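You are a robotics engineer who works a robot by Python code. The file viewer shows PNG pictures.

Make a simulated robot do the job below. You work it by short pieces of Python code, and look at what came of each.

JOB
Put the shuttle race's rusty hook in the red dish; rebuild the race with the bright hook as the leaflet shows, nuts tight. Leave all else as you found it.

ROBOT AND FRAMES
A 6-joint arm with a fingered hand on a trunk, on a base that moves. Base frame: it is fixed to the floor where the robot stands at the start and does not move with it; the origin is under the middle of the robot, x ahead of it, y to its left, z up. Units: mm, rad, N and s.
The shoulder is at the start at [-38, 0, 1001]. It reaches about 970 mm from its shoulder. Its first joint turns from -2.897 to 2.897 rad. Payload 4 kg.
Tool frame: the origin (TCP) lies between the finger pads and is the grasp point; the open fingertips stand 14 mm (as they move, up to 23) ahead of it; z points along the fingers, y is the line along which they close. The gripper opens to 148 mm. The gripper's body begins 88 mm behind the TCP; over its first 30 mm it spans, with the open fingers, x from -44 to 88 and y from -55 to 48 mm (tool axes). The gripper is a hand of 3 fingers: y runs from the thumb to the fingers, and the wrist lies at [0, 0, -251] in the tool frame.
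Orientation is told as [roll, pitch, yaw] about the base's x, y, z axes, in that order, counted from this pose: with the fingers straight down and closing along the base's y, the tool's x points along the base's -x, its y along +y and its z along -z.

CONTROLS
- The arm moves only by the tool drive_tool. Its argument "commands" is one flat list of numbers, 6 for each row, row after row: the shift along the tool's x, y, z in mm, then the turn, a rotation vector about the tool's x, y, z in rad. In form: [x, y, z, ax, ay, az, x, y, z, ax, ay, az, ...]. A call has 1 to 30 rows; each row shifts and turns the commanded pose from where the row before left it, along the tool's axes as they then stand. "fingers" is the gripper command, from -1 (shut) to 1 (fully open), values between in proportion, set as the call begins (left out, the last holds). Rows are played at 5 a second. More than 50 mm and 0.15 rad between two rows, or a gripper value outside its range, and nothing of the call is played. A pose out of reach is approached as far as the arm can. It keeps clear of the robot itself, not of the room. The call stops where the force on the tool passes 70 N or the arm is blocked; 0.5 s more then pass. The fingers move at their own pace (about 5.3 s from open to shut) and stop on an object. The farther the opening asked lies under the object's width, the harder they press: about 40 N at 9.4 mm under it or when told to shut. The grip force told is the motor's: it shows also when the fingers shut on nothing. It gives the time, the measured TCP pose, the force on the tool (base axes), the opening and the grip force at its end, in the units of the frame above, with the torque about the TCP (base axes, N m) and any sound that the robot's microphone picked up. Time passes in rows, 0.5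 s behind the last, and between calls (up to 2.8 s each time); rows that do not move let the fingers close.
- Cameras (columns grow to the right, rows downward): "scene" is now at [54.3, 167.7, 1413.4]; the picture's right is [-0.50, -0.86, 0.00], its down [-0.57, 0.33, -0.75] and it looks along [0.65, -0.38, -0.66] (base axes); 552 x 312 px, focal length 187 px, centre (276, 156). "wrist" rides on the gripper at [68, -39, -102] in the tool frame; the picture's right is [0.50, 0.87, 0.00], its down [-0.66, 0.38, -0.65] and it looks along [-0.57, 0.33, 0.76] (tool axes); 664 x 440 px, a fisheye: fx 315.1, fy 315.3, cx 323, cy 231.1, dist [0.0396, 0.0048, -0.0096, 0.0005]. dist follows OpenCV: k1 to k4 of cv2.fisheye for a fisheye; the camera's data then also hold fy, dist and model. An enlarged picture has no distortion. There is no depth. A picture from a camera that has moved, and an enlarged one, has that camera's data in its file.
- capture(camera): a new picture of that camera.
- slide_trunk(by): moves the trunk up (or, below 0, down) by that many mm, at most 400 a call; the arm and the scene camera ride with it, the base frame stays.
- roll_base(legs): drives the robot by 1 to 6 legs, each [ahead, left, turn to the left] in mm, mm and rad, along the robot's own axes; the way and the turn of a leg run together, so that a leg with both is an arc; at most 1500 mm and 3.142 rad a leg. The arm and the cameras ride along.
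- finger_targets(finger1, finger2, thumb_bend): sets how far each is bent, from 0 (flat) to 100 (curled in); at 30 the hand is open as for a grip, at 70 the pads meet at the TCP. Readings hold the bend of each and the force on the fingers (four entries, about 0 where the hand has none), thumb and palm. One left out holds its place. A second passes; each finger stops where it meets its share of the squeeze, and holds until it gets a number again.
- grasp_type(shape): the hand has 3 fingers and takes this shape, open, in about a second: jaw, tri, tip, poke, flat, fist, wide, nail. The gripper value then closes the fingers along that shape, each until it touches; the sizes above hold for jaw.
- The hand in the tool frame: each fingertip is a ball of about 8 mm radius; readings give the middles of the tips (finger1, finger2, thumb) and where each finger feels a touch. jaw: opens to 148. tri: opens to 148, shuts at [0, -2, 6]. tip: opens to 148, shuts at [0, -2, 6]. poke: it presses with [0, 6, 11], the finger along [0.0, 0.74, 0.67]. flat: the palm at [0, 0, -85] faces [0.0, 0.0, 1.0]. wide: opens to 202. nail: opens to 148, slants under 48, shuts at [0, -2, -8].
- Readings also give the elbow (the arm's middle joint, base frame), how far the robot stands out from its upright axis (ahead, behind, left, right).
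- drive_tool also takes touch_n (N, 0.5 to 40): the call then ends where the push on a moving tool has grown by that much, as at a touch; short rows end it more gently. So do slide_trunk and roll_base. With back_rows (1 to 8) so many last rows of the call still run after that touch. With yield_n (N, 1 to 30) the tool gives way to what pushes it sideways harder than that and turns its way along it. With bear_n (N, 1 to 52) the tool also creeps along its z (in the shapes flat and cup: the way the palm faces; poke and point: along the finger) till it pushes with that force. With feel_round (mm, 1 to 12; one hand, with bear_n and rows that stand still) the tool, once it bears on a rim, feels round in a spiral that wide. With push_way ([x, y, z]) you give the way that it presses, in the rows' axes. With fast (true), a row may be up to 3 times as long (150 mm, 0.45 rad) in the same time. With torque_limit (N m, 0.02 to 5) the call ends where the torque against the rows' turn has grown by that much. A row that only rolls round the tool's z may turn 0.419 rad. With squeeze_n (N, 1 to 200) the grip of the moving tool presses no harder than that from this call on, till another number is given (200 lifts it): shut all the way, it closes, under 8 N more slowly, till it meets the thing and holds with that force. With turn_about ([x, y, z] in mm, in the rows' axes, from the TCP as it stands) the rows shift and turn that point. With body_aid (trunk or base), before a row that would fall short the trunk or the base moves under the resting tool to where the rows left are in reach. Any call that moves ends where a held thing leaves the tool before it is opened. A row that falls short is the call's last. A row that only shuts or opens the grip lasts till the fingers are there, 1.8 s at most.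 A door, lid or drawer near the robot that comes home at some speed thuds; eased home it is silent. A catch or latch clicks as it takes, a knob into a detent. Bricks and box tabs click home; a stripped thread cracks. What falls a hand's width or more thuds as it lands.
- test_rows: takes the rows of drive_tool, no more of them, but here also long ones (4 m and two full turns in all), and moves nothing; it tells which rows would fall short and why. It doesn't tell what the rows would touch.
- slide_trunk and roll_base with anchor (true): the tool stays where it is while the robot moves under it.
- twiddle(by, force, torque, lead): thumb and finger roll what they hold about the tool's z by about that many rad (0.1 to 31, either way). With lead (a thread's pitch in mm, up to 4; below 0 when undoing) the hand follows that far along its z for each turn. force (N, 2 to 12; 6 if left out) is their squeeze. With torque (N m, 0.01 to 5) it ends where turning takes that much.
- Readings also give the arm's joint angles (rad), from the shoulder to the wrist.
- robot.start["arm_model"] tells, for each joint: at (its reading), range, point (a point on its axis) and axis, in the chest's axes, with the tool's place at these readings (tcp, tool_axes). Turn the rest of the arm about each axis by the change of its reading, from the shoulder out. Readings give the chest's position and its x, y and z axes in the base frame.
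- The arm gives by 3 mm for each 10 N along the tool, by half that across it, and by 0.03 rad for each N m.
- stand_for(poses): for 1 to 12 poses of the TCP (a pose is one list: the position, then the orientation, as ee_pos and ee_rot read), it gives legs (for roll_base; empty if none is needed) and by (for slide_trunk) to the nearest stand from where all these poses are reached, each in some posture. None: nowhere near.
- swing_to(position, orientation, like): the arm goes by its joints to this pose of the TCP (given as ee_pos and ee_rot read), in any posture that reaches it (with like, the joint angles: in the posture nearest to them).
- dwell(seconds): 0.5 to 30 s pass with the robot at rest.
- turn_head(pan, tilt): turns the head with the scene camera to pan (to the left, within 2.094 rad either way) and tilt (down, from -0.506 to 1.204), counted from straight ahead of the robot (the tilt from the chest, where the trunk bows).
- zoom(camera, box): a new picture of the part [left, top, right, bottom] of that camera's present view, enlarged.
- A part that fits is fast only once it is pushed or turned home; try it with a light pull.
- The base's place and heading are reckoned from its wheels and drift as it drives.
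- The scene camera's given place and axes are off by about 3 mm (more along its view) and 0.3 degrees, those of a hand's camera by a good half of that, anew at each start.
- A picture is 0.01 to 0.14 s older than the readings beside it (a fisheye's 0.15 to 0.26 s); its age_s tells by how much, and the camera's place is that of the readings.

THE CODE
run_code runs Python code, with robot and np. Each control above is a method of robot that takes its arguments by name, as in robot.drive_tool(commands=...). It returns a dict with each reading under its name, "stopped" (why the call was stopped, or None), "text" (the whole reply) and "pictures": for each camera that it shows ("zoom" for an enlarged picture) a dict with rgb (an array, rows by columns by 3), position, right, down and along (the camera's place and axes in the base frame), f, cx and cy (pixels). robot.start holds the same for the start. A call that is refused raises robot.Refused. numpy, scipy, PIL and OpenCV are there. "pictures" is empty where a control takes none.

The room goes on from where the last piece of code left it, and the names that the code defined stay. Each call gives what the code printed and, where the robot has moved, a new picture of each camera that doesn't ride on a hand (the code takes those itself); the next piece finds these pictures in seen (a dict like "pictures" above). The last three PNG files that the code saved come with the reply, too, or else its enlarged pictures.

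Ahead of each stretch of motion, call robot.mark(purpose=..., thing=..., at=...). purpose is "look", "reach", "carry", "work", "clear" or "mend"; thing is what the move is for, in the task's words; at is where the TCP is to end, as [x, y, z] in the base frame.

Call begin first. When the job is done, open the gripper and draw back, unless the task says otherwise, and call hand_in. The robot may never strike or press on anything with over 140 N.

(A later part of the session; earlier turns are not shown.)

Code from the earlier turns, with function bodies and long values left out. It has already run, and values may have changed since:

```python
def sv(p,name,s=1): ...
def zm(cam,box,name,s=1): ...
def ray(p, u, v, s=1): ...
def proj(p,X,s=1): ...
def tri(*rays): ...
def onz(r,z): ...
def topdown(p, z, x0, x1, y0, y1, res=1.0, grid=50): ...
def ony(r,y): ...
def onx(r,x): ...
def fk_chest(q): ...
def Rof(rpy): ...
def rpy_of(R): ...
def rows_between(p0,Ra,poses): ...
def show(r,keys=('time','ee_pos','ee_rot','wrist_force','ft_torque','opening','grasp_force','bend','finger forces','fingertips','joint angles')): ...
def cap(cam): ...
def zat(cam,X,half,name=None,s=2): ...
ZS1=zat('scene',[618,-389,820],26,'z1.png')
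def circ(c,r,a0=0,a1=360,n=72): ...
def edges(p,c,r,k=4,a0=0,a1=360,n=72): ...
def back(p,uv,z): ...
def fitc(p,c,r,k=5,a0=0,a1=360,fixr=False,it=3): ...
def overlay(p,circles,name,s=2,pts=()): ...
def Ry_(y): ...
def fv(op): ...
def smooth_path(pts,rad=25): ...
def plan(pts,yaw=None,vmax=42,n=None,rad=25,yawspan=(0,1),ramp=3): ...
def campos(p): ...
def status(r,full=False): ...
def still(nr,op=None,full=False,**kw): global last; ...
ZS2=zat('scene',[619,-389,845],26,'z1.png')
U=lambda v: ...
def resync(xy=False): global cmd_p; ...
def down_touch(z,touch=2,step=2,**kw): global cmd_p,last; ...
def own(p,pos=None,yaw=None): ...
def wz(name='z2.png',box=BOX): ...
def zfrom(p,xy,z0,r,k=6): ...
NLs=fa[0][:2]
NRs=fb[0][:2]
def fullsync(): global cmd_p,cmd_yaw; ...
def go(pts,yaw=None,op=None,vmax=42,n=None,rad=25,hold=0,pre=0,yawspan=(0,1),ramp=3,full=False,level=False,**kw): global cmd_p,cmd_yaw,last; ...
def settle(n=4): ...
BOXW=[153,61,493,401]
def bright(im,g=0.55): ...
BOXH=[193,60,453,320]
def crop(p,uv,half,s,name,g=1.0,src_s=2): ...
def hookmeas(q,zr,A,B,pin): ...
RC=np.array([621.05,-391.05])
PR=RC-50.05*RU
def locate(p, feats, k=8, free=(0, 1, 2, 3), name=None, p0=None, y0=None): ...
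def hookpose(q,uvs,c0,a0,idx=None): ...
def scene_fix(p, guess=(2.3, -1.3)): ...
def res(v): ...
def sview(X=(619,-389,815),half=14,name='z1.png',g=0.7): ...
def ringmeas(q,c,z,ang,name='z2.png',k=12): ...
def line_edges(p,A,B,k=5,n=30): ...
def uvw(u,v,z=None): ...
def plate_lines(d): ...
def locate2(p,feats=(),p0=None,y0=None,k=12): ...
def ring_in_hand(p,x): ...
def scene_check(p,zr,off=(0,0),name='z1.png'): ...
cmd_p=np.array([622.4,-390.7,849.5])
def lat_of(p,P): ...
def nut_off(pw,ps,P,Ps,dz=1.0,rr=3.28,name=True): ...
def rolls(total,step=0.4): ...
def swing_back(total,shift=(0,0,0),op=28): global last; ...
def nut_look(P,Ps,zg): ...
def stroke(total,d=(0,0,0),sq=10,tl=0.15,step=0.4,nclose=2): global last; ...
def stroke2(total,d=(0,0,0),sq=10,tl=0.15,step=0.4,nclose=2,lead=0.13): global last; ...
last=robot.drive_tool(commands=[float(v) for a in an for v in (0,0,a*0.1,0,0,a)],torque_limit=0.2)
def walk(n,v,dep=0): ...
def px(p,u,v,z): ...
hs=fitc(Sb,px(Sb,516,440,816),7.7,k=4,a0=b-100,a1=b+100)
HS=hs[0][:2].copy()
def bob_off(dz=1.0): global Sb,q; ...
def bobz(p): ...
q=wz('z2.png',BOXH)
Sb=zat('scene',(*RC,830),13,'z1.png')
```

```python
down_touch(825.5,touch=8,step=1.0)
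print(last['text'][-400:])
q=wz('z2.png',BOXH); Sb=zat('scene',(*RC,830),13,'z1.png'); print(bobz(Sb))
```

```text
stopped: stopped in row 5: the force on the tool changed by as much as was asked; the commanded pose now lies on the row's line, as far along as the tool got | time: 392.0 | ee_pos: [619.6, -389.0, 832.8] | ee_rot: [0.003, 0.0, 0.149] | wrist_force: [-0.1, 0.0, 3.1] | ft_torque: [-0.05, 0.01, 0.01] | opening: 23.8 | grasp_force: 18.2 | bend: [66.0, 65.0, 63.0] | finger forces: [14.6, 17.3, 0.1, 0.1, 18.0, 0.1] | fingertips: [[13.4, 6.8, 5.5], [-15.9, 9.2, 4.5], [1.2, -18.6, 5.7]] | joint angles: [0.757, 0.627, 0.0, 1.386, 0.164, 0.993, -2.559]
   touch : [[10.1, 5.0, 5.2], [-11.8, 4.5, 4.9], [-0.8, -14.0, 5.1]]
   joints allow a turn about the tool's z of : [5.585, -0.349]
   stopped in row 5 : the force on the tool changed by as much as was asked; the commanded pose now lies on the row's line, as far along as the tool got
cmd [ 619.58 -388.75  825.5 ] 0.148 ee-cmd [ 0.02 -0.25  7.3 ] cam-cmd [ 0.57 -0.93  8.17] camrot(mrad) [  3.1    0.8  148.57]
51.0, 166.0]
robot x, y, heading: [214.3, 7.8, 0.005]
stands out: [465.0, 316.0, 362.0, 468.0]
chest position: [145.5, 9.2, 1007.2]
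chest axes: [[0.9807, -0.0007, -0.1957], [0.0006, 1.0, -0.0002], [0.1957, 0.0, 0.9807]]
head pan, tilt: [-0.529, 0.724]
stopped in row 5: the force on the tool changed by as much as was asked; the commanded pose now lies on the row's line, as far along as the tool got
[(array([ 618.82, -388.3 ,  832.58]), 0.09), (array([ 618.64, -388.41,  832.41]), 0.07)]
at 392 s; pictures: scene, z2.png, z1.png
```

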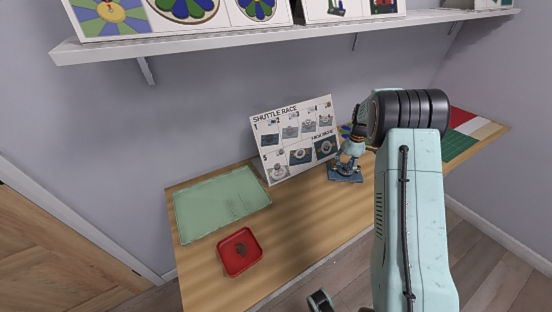

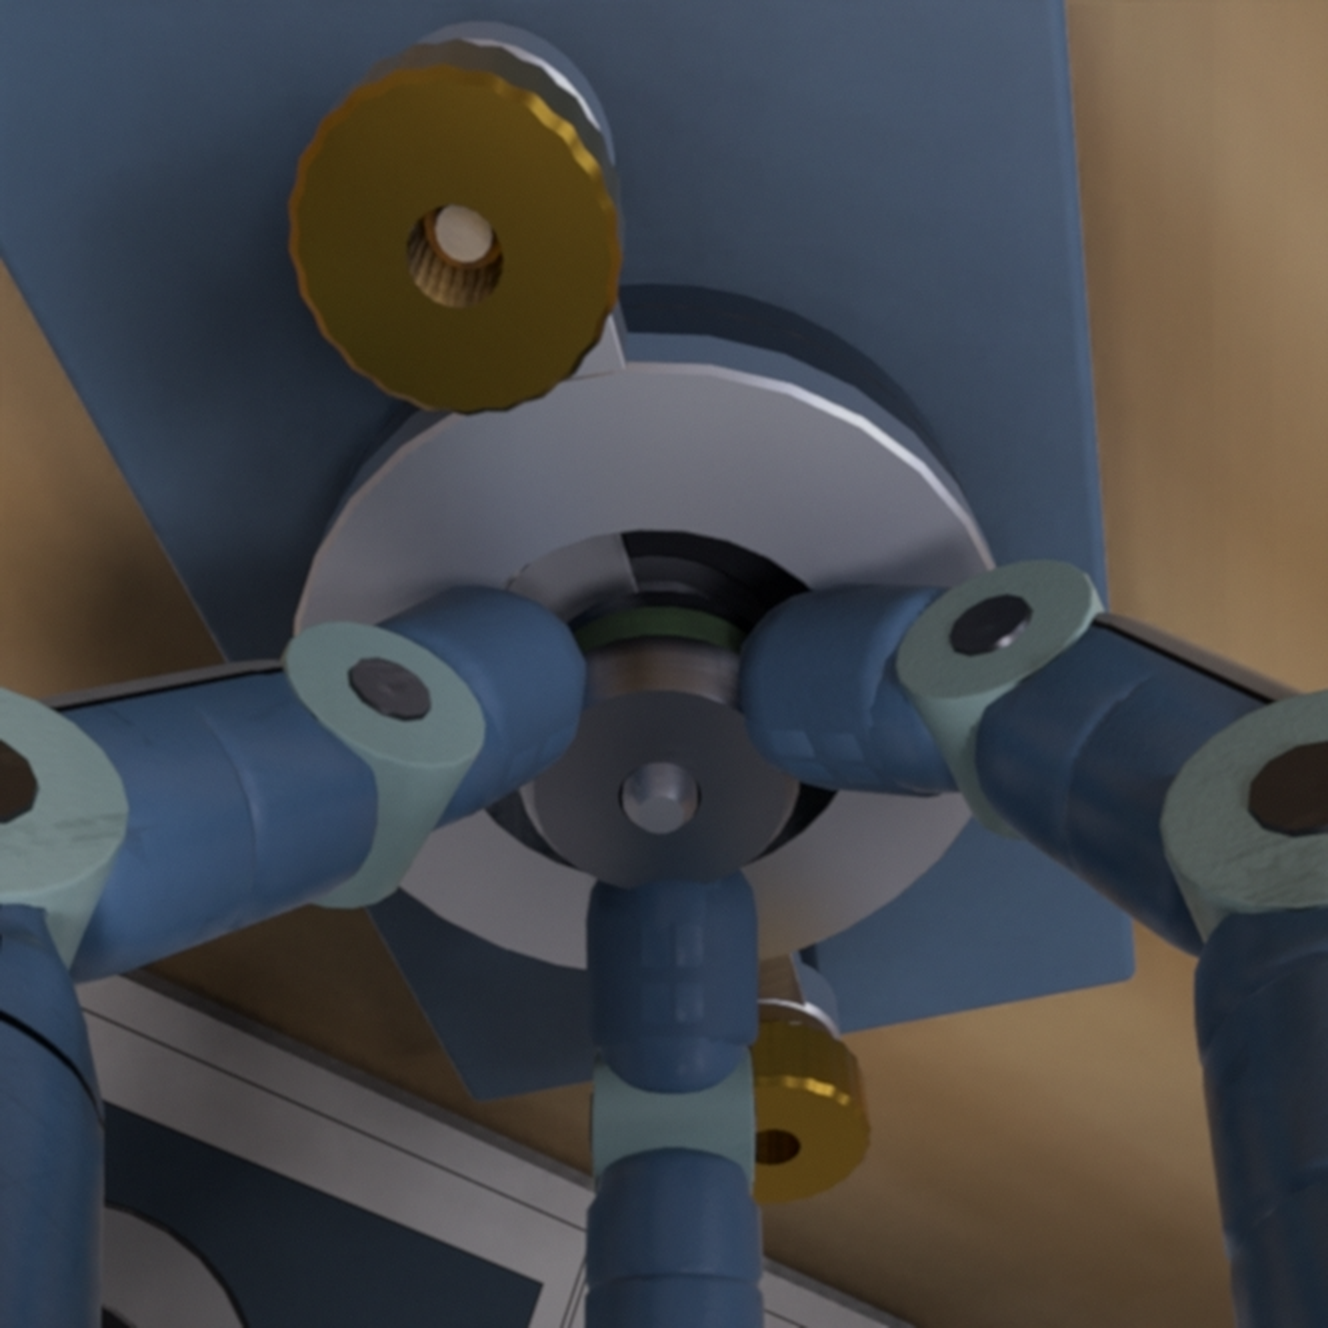

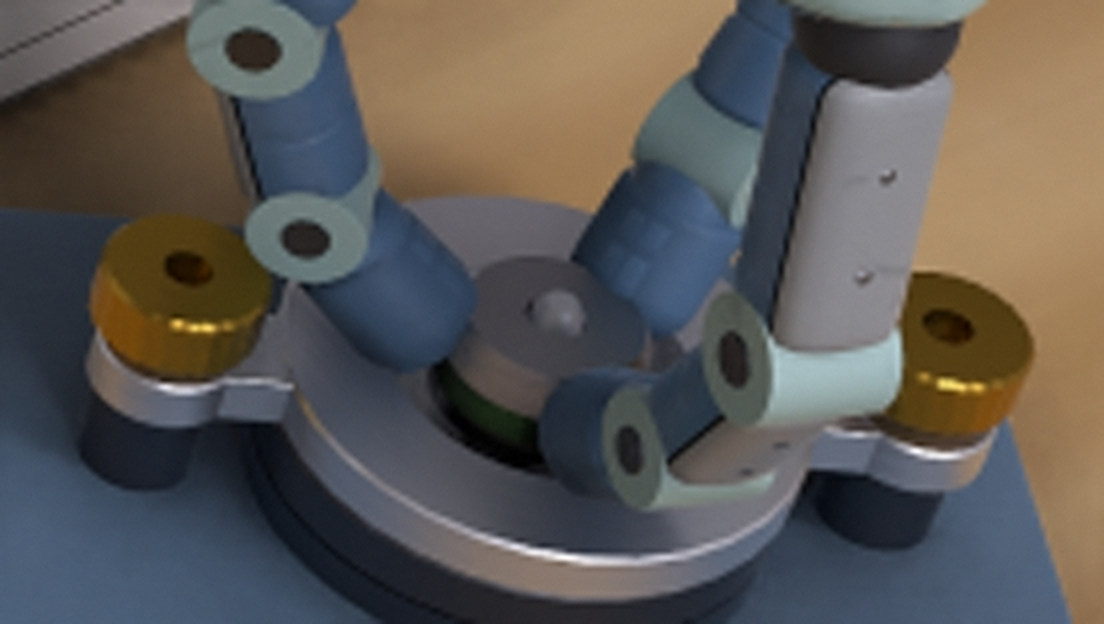

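```python
robot.mark(purpose='clear',thing='bobbin case',at=[595,-410,960])
last=robot.drive_tool(commands=[0,0,-0.8,0,0,0, 0,0,-0.4,0,0,0, 0,0,-1.5,0,0,0],fingers=fv(34)); status(last); fullsync()
if last['grasp_force']<1 and last['opening']>29:
    go([[*cmd_p[:2],880],[595,-410,960]],n=8,op=45,hold=1)
Sf=zat('scene',(*RC,815),24,'z1.png'); print(bobz(Sf))
q=wz('z2.png',BOXW)
D=robot.zoom(camera='scene',box=[165,160,300,290])['pictures']['zoom']; sv(D,'z3.png',2)
```

```text
stopped: None | time: 393.7 | ee_pos: [618.9, -388.8, 834.4] | ee_rot: [0.003, 0.0, 0.149] | wrist_force: [0.7, -0.8, 0.9] | ft_torque: [0.0, -0.01, -0.03] | opening: 36.1 | grasp_force: 0.2 | bend: [63.0, 61.0, 59.0] | finger forces: [1.0, 0.3, 0.1, 0.0, 0.0, 0.1] | fingertips: [[19.4, 10.1, 5.4], [-20.9, 11.6, 4.6], [-0.3, -26.6, 4.5]] | joint angles: [0.757, 0.623, 0.0, 1.386, 0.162, 0.997, -2.557]
   touch : [[16.6, 12.0, 15.0], [-24.1, 16.9, 10.2], None]
   joints allow a turn about the tool's z of : [5.585, -0.349]
cmd [ 619.58 -388.75  833.24] 0.148 ee-cmd [-0.68 -0.05  1.16] cam-cmd [0.12 0.04 0.99] camrot(mrad) [  0.83  -0.03 149.98]
sync [ 620.4  -389.06  834.31] 0.14748809540474386
stopped: None | time: 395.6 | ee_pos: [592.2, -410.6, 961.5] | ee_rot: [0.004, -0.002, 0.149] | wrist_force: [-0.2, -0.4, -0.2] | ft_torque: [-0.01, -0.02, -0.01] | opening: 43.4 | grasp_force: 0.1 | bend: [57.0, 58.0, 58.0] | finger forces: [0.1, 0.0, 0.0, 0.0, 0.1, 0.1] | fingertips: [[27.8, 16.4, 6.0], [-26.8, 14.7, 6.3], [0.0, -29.8, 5.9]] | joint angles: [0.848, 0.494, 0.0, 1.255, 0.157, 1.269, -2.606]
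   joints allow a turn about the tool's z of : [5.585, -0.349]
cmd [ 595. -410.  960.] 0.147 ee-cmd [-2.8 -0.6  1.5] cam-cmd [-2.56  0.81  1.36] camrot(mrad) [  2.74   0.66 149.12]
[(array([ 618.85, -388.28,  832.65]), 0.1), (array([ 618.87, -388.27,  832.7 ]), 0.01)]
at 396 s; pictures: scene, z1.png, z2.png, z3.png
```

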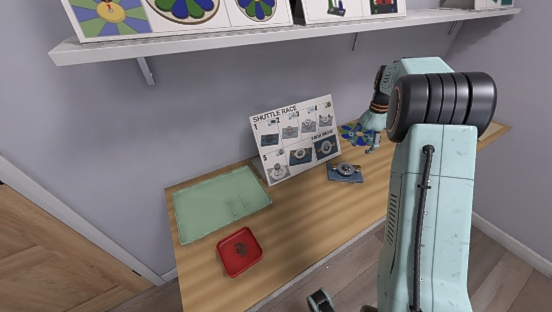

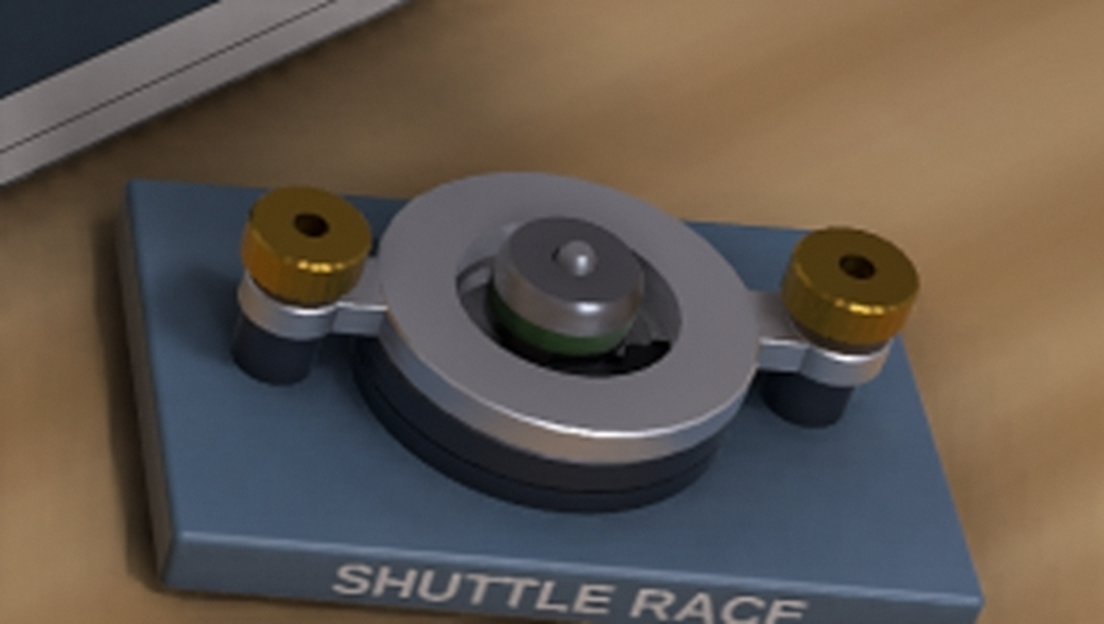

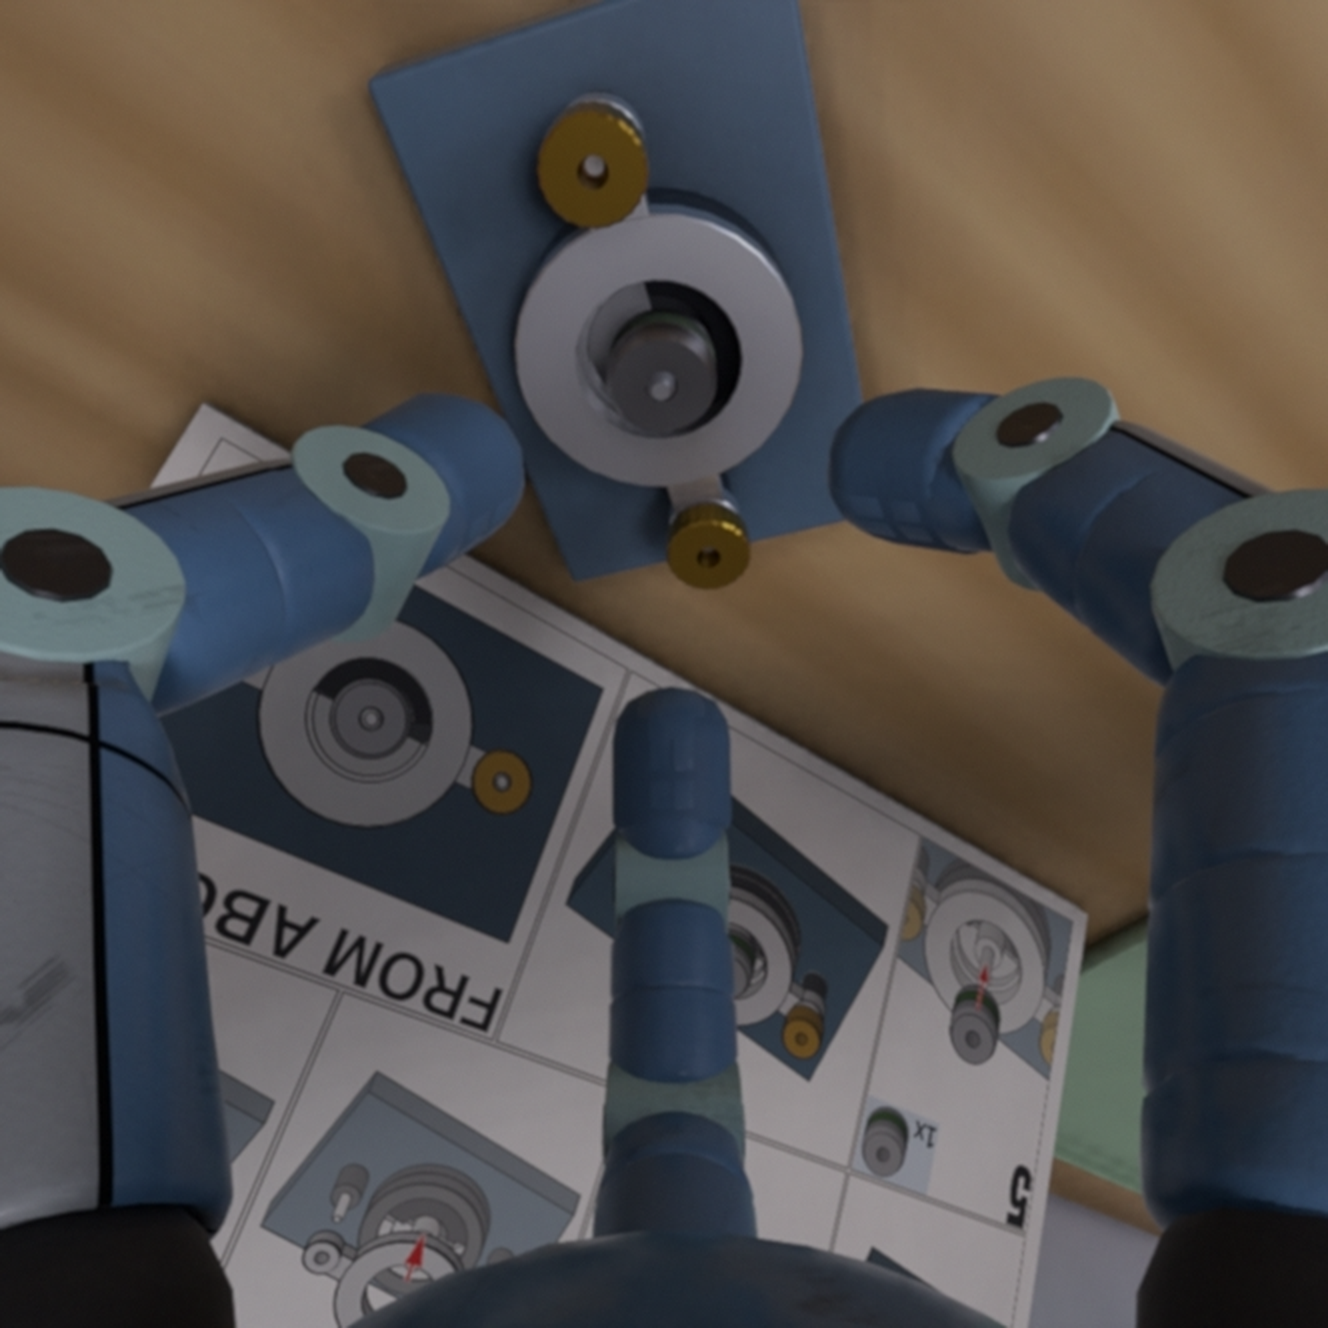

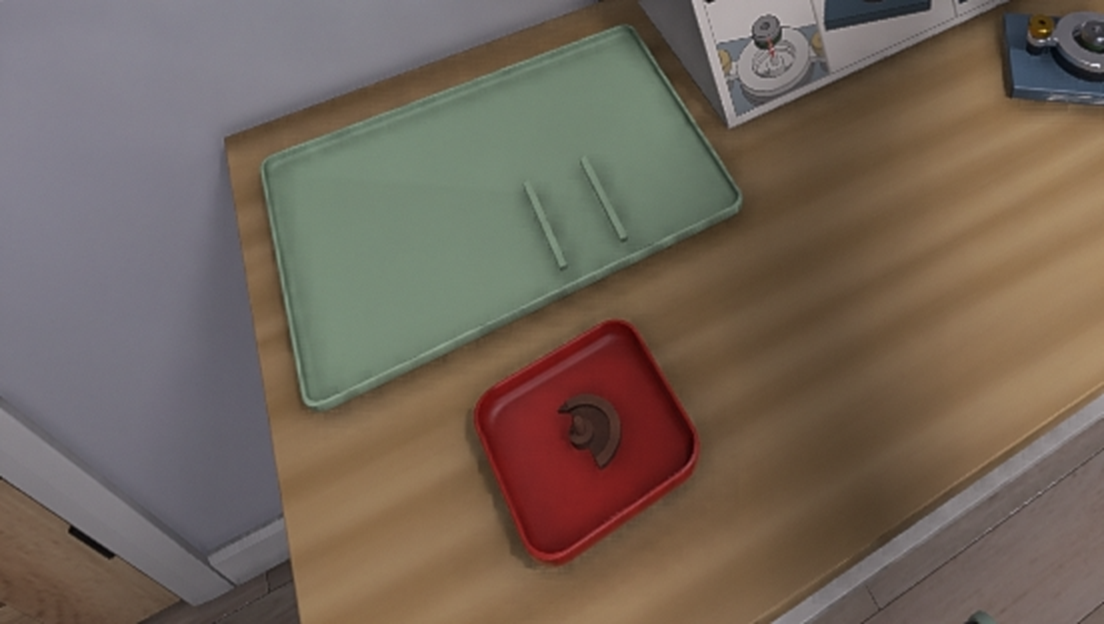

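```python
for nm,p in (('start',ZS1),('now',Sf)):
    print(nm,zfrom(p,NLs,835.3,3.28,k=4),zfrom(p,NRs,835.3,3.28,k=4),bobz(p)[0])
sv(ZS1,'z1.png',2)
```

```text
start (array([ 649.5 , -348.71,  835.34]), 3.25) (array([ 588.29, -430.63,  835.36]), 3.27) (array([ 618.28, -388.64,  832.93]), 0.0)
now (array([ 649.52, -348.69,  835.6 ]), 3.24) (array([ 588.41, -430.57,  835.61]), 3.26) (array([ 618.85, -388.28,  832.65]), 0.1)
at 396 s; pictures: z1.png
```

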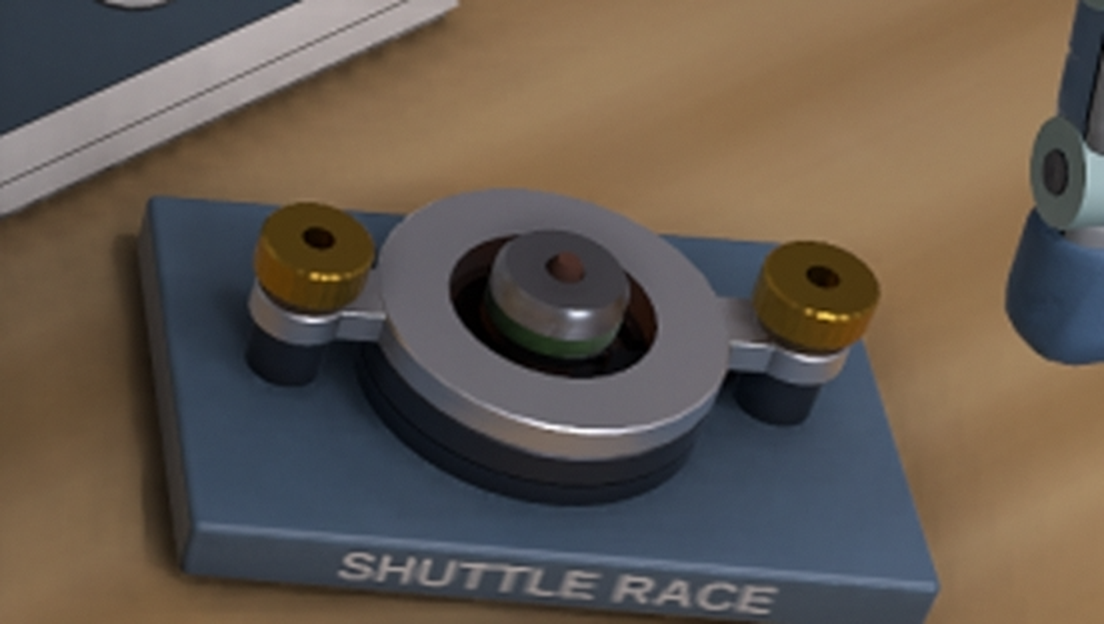

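```python
Sg=zat('scene',(*RC,815),24,'z1.png')
for nm,p in (('start',ZS1),('before',Sf),('now',Sg)):
    r=[zfrom(p,NLs,835.3,3.28,k=4)[0][2],zfrom(p,NRs,835.3,3.28,k=4)[0][2]]
    for P in (NLs,NRs):
        f=fitc(p,[*P,798.3],7.9,k=5,a0=70,a1=175,fixr=True); d=f[0]-p['position']; t=np.dot(np.array(P)-p['position'][:2],d[:2])/np.dot(d[:2],d[:2]); r.append((p['position']+t*d)[2])
    print(nm,p['position'],'nut tops, post feet',np.round(r,2),'nut over plate',round(r[0]-r[2],2),round(r[1]-r[3],2))
```

```text
start [ 266.7  176.  1413.4] nut tops, post feet [835.34 835.36 798.63 798.7 ] nut over plate 36.71 36.67
before [ 266.8  175.9 1413.4] nut tops, post feet [835.6  835.61 799.1  799.14] nut over plate 36.51 36.47
now [ 266.8  175.9 1413.4] nut tops, post feet [835.59 835.61 799.09 799.16] nut over plate 36.51 36.46
at 396 s; pictures: z1.png
```

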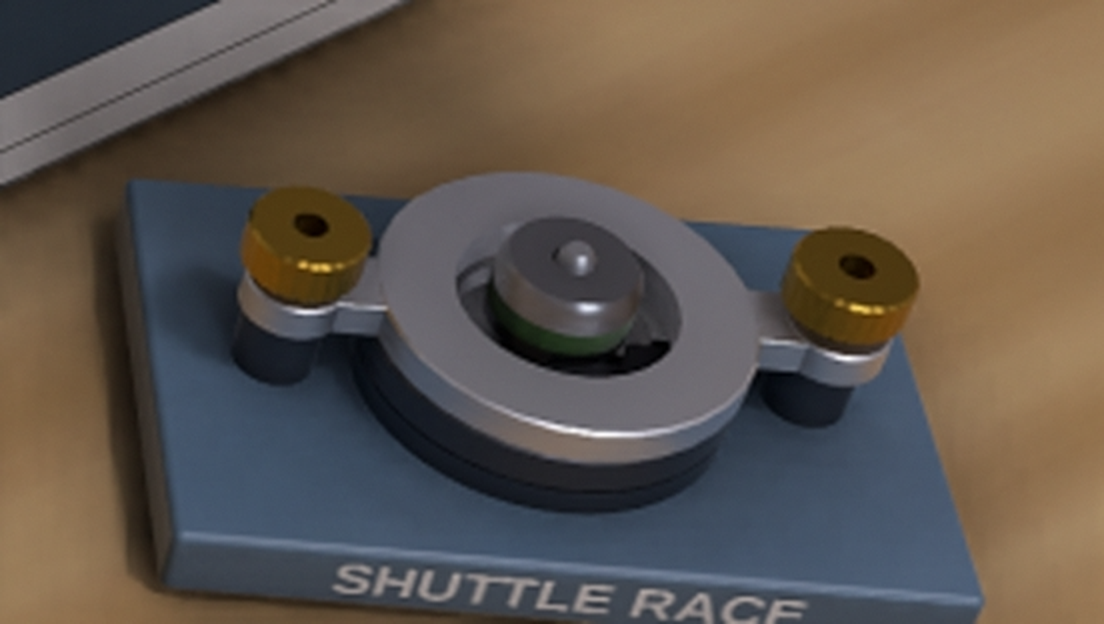

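Request:
hand_in()

```text
Handed in.
```

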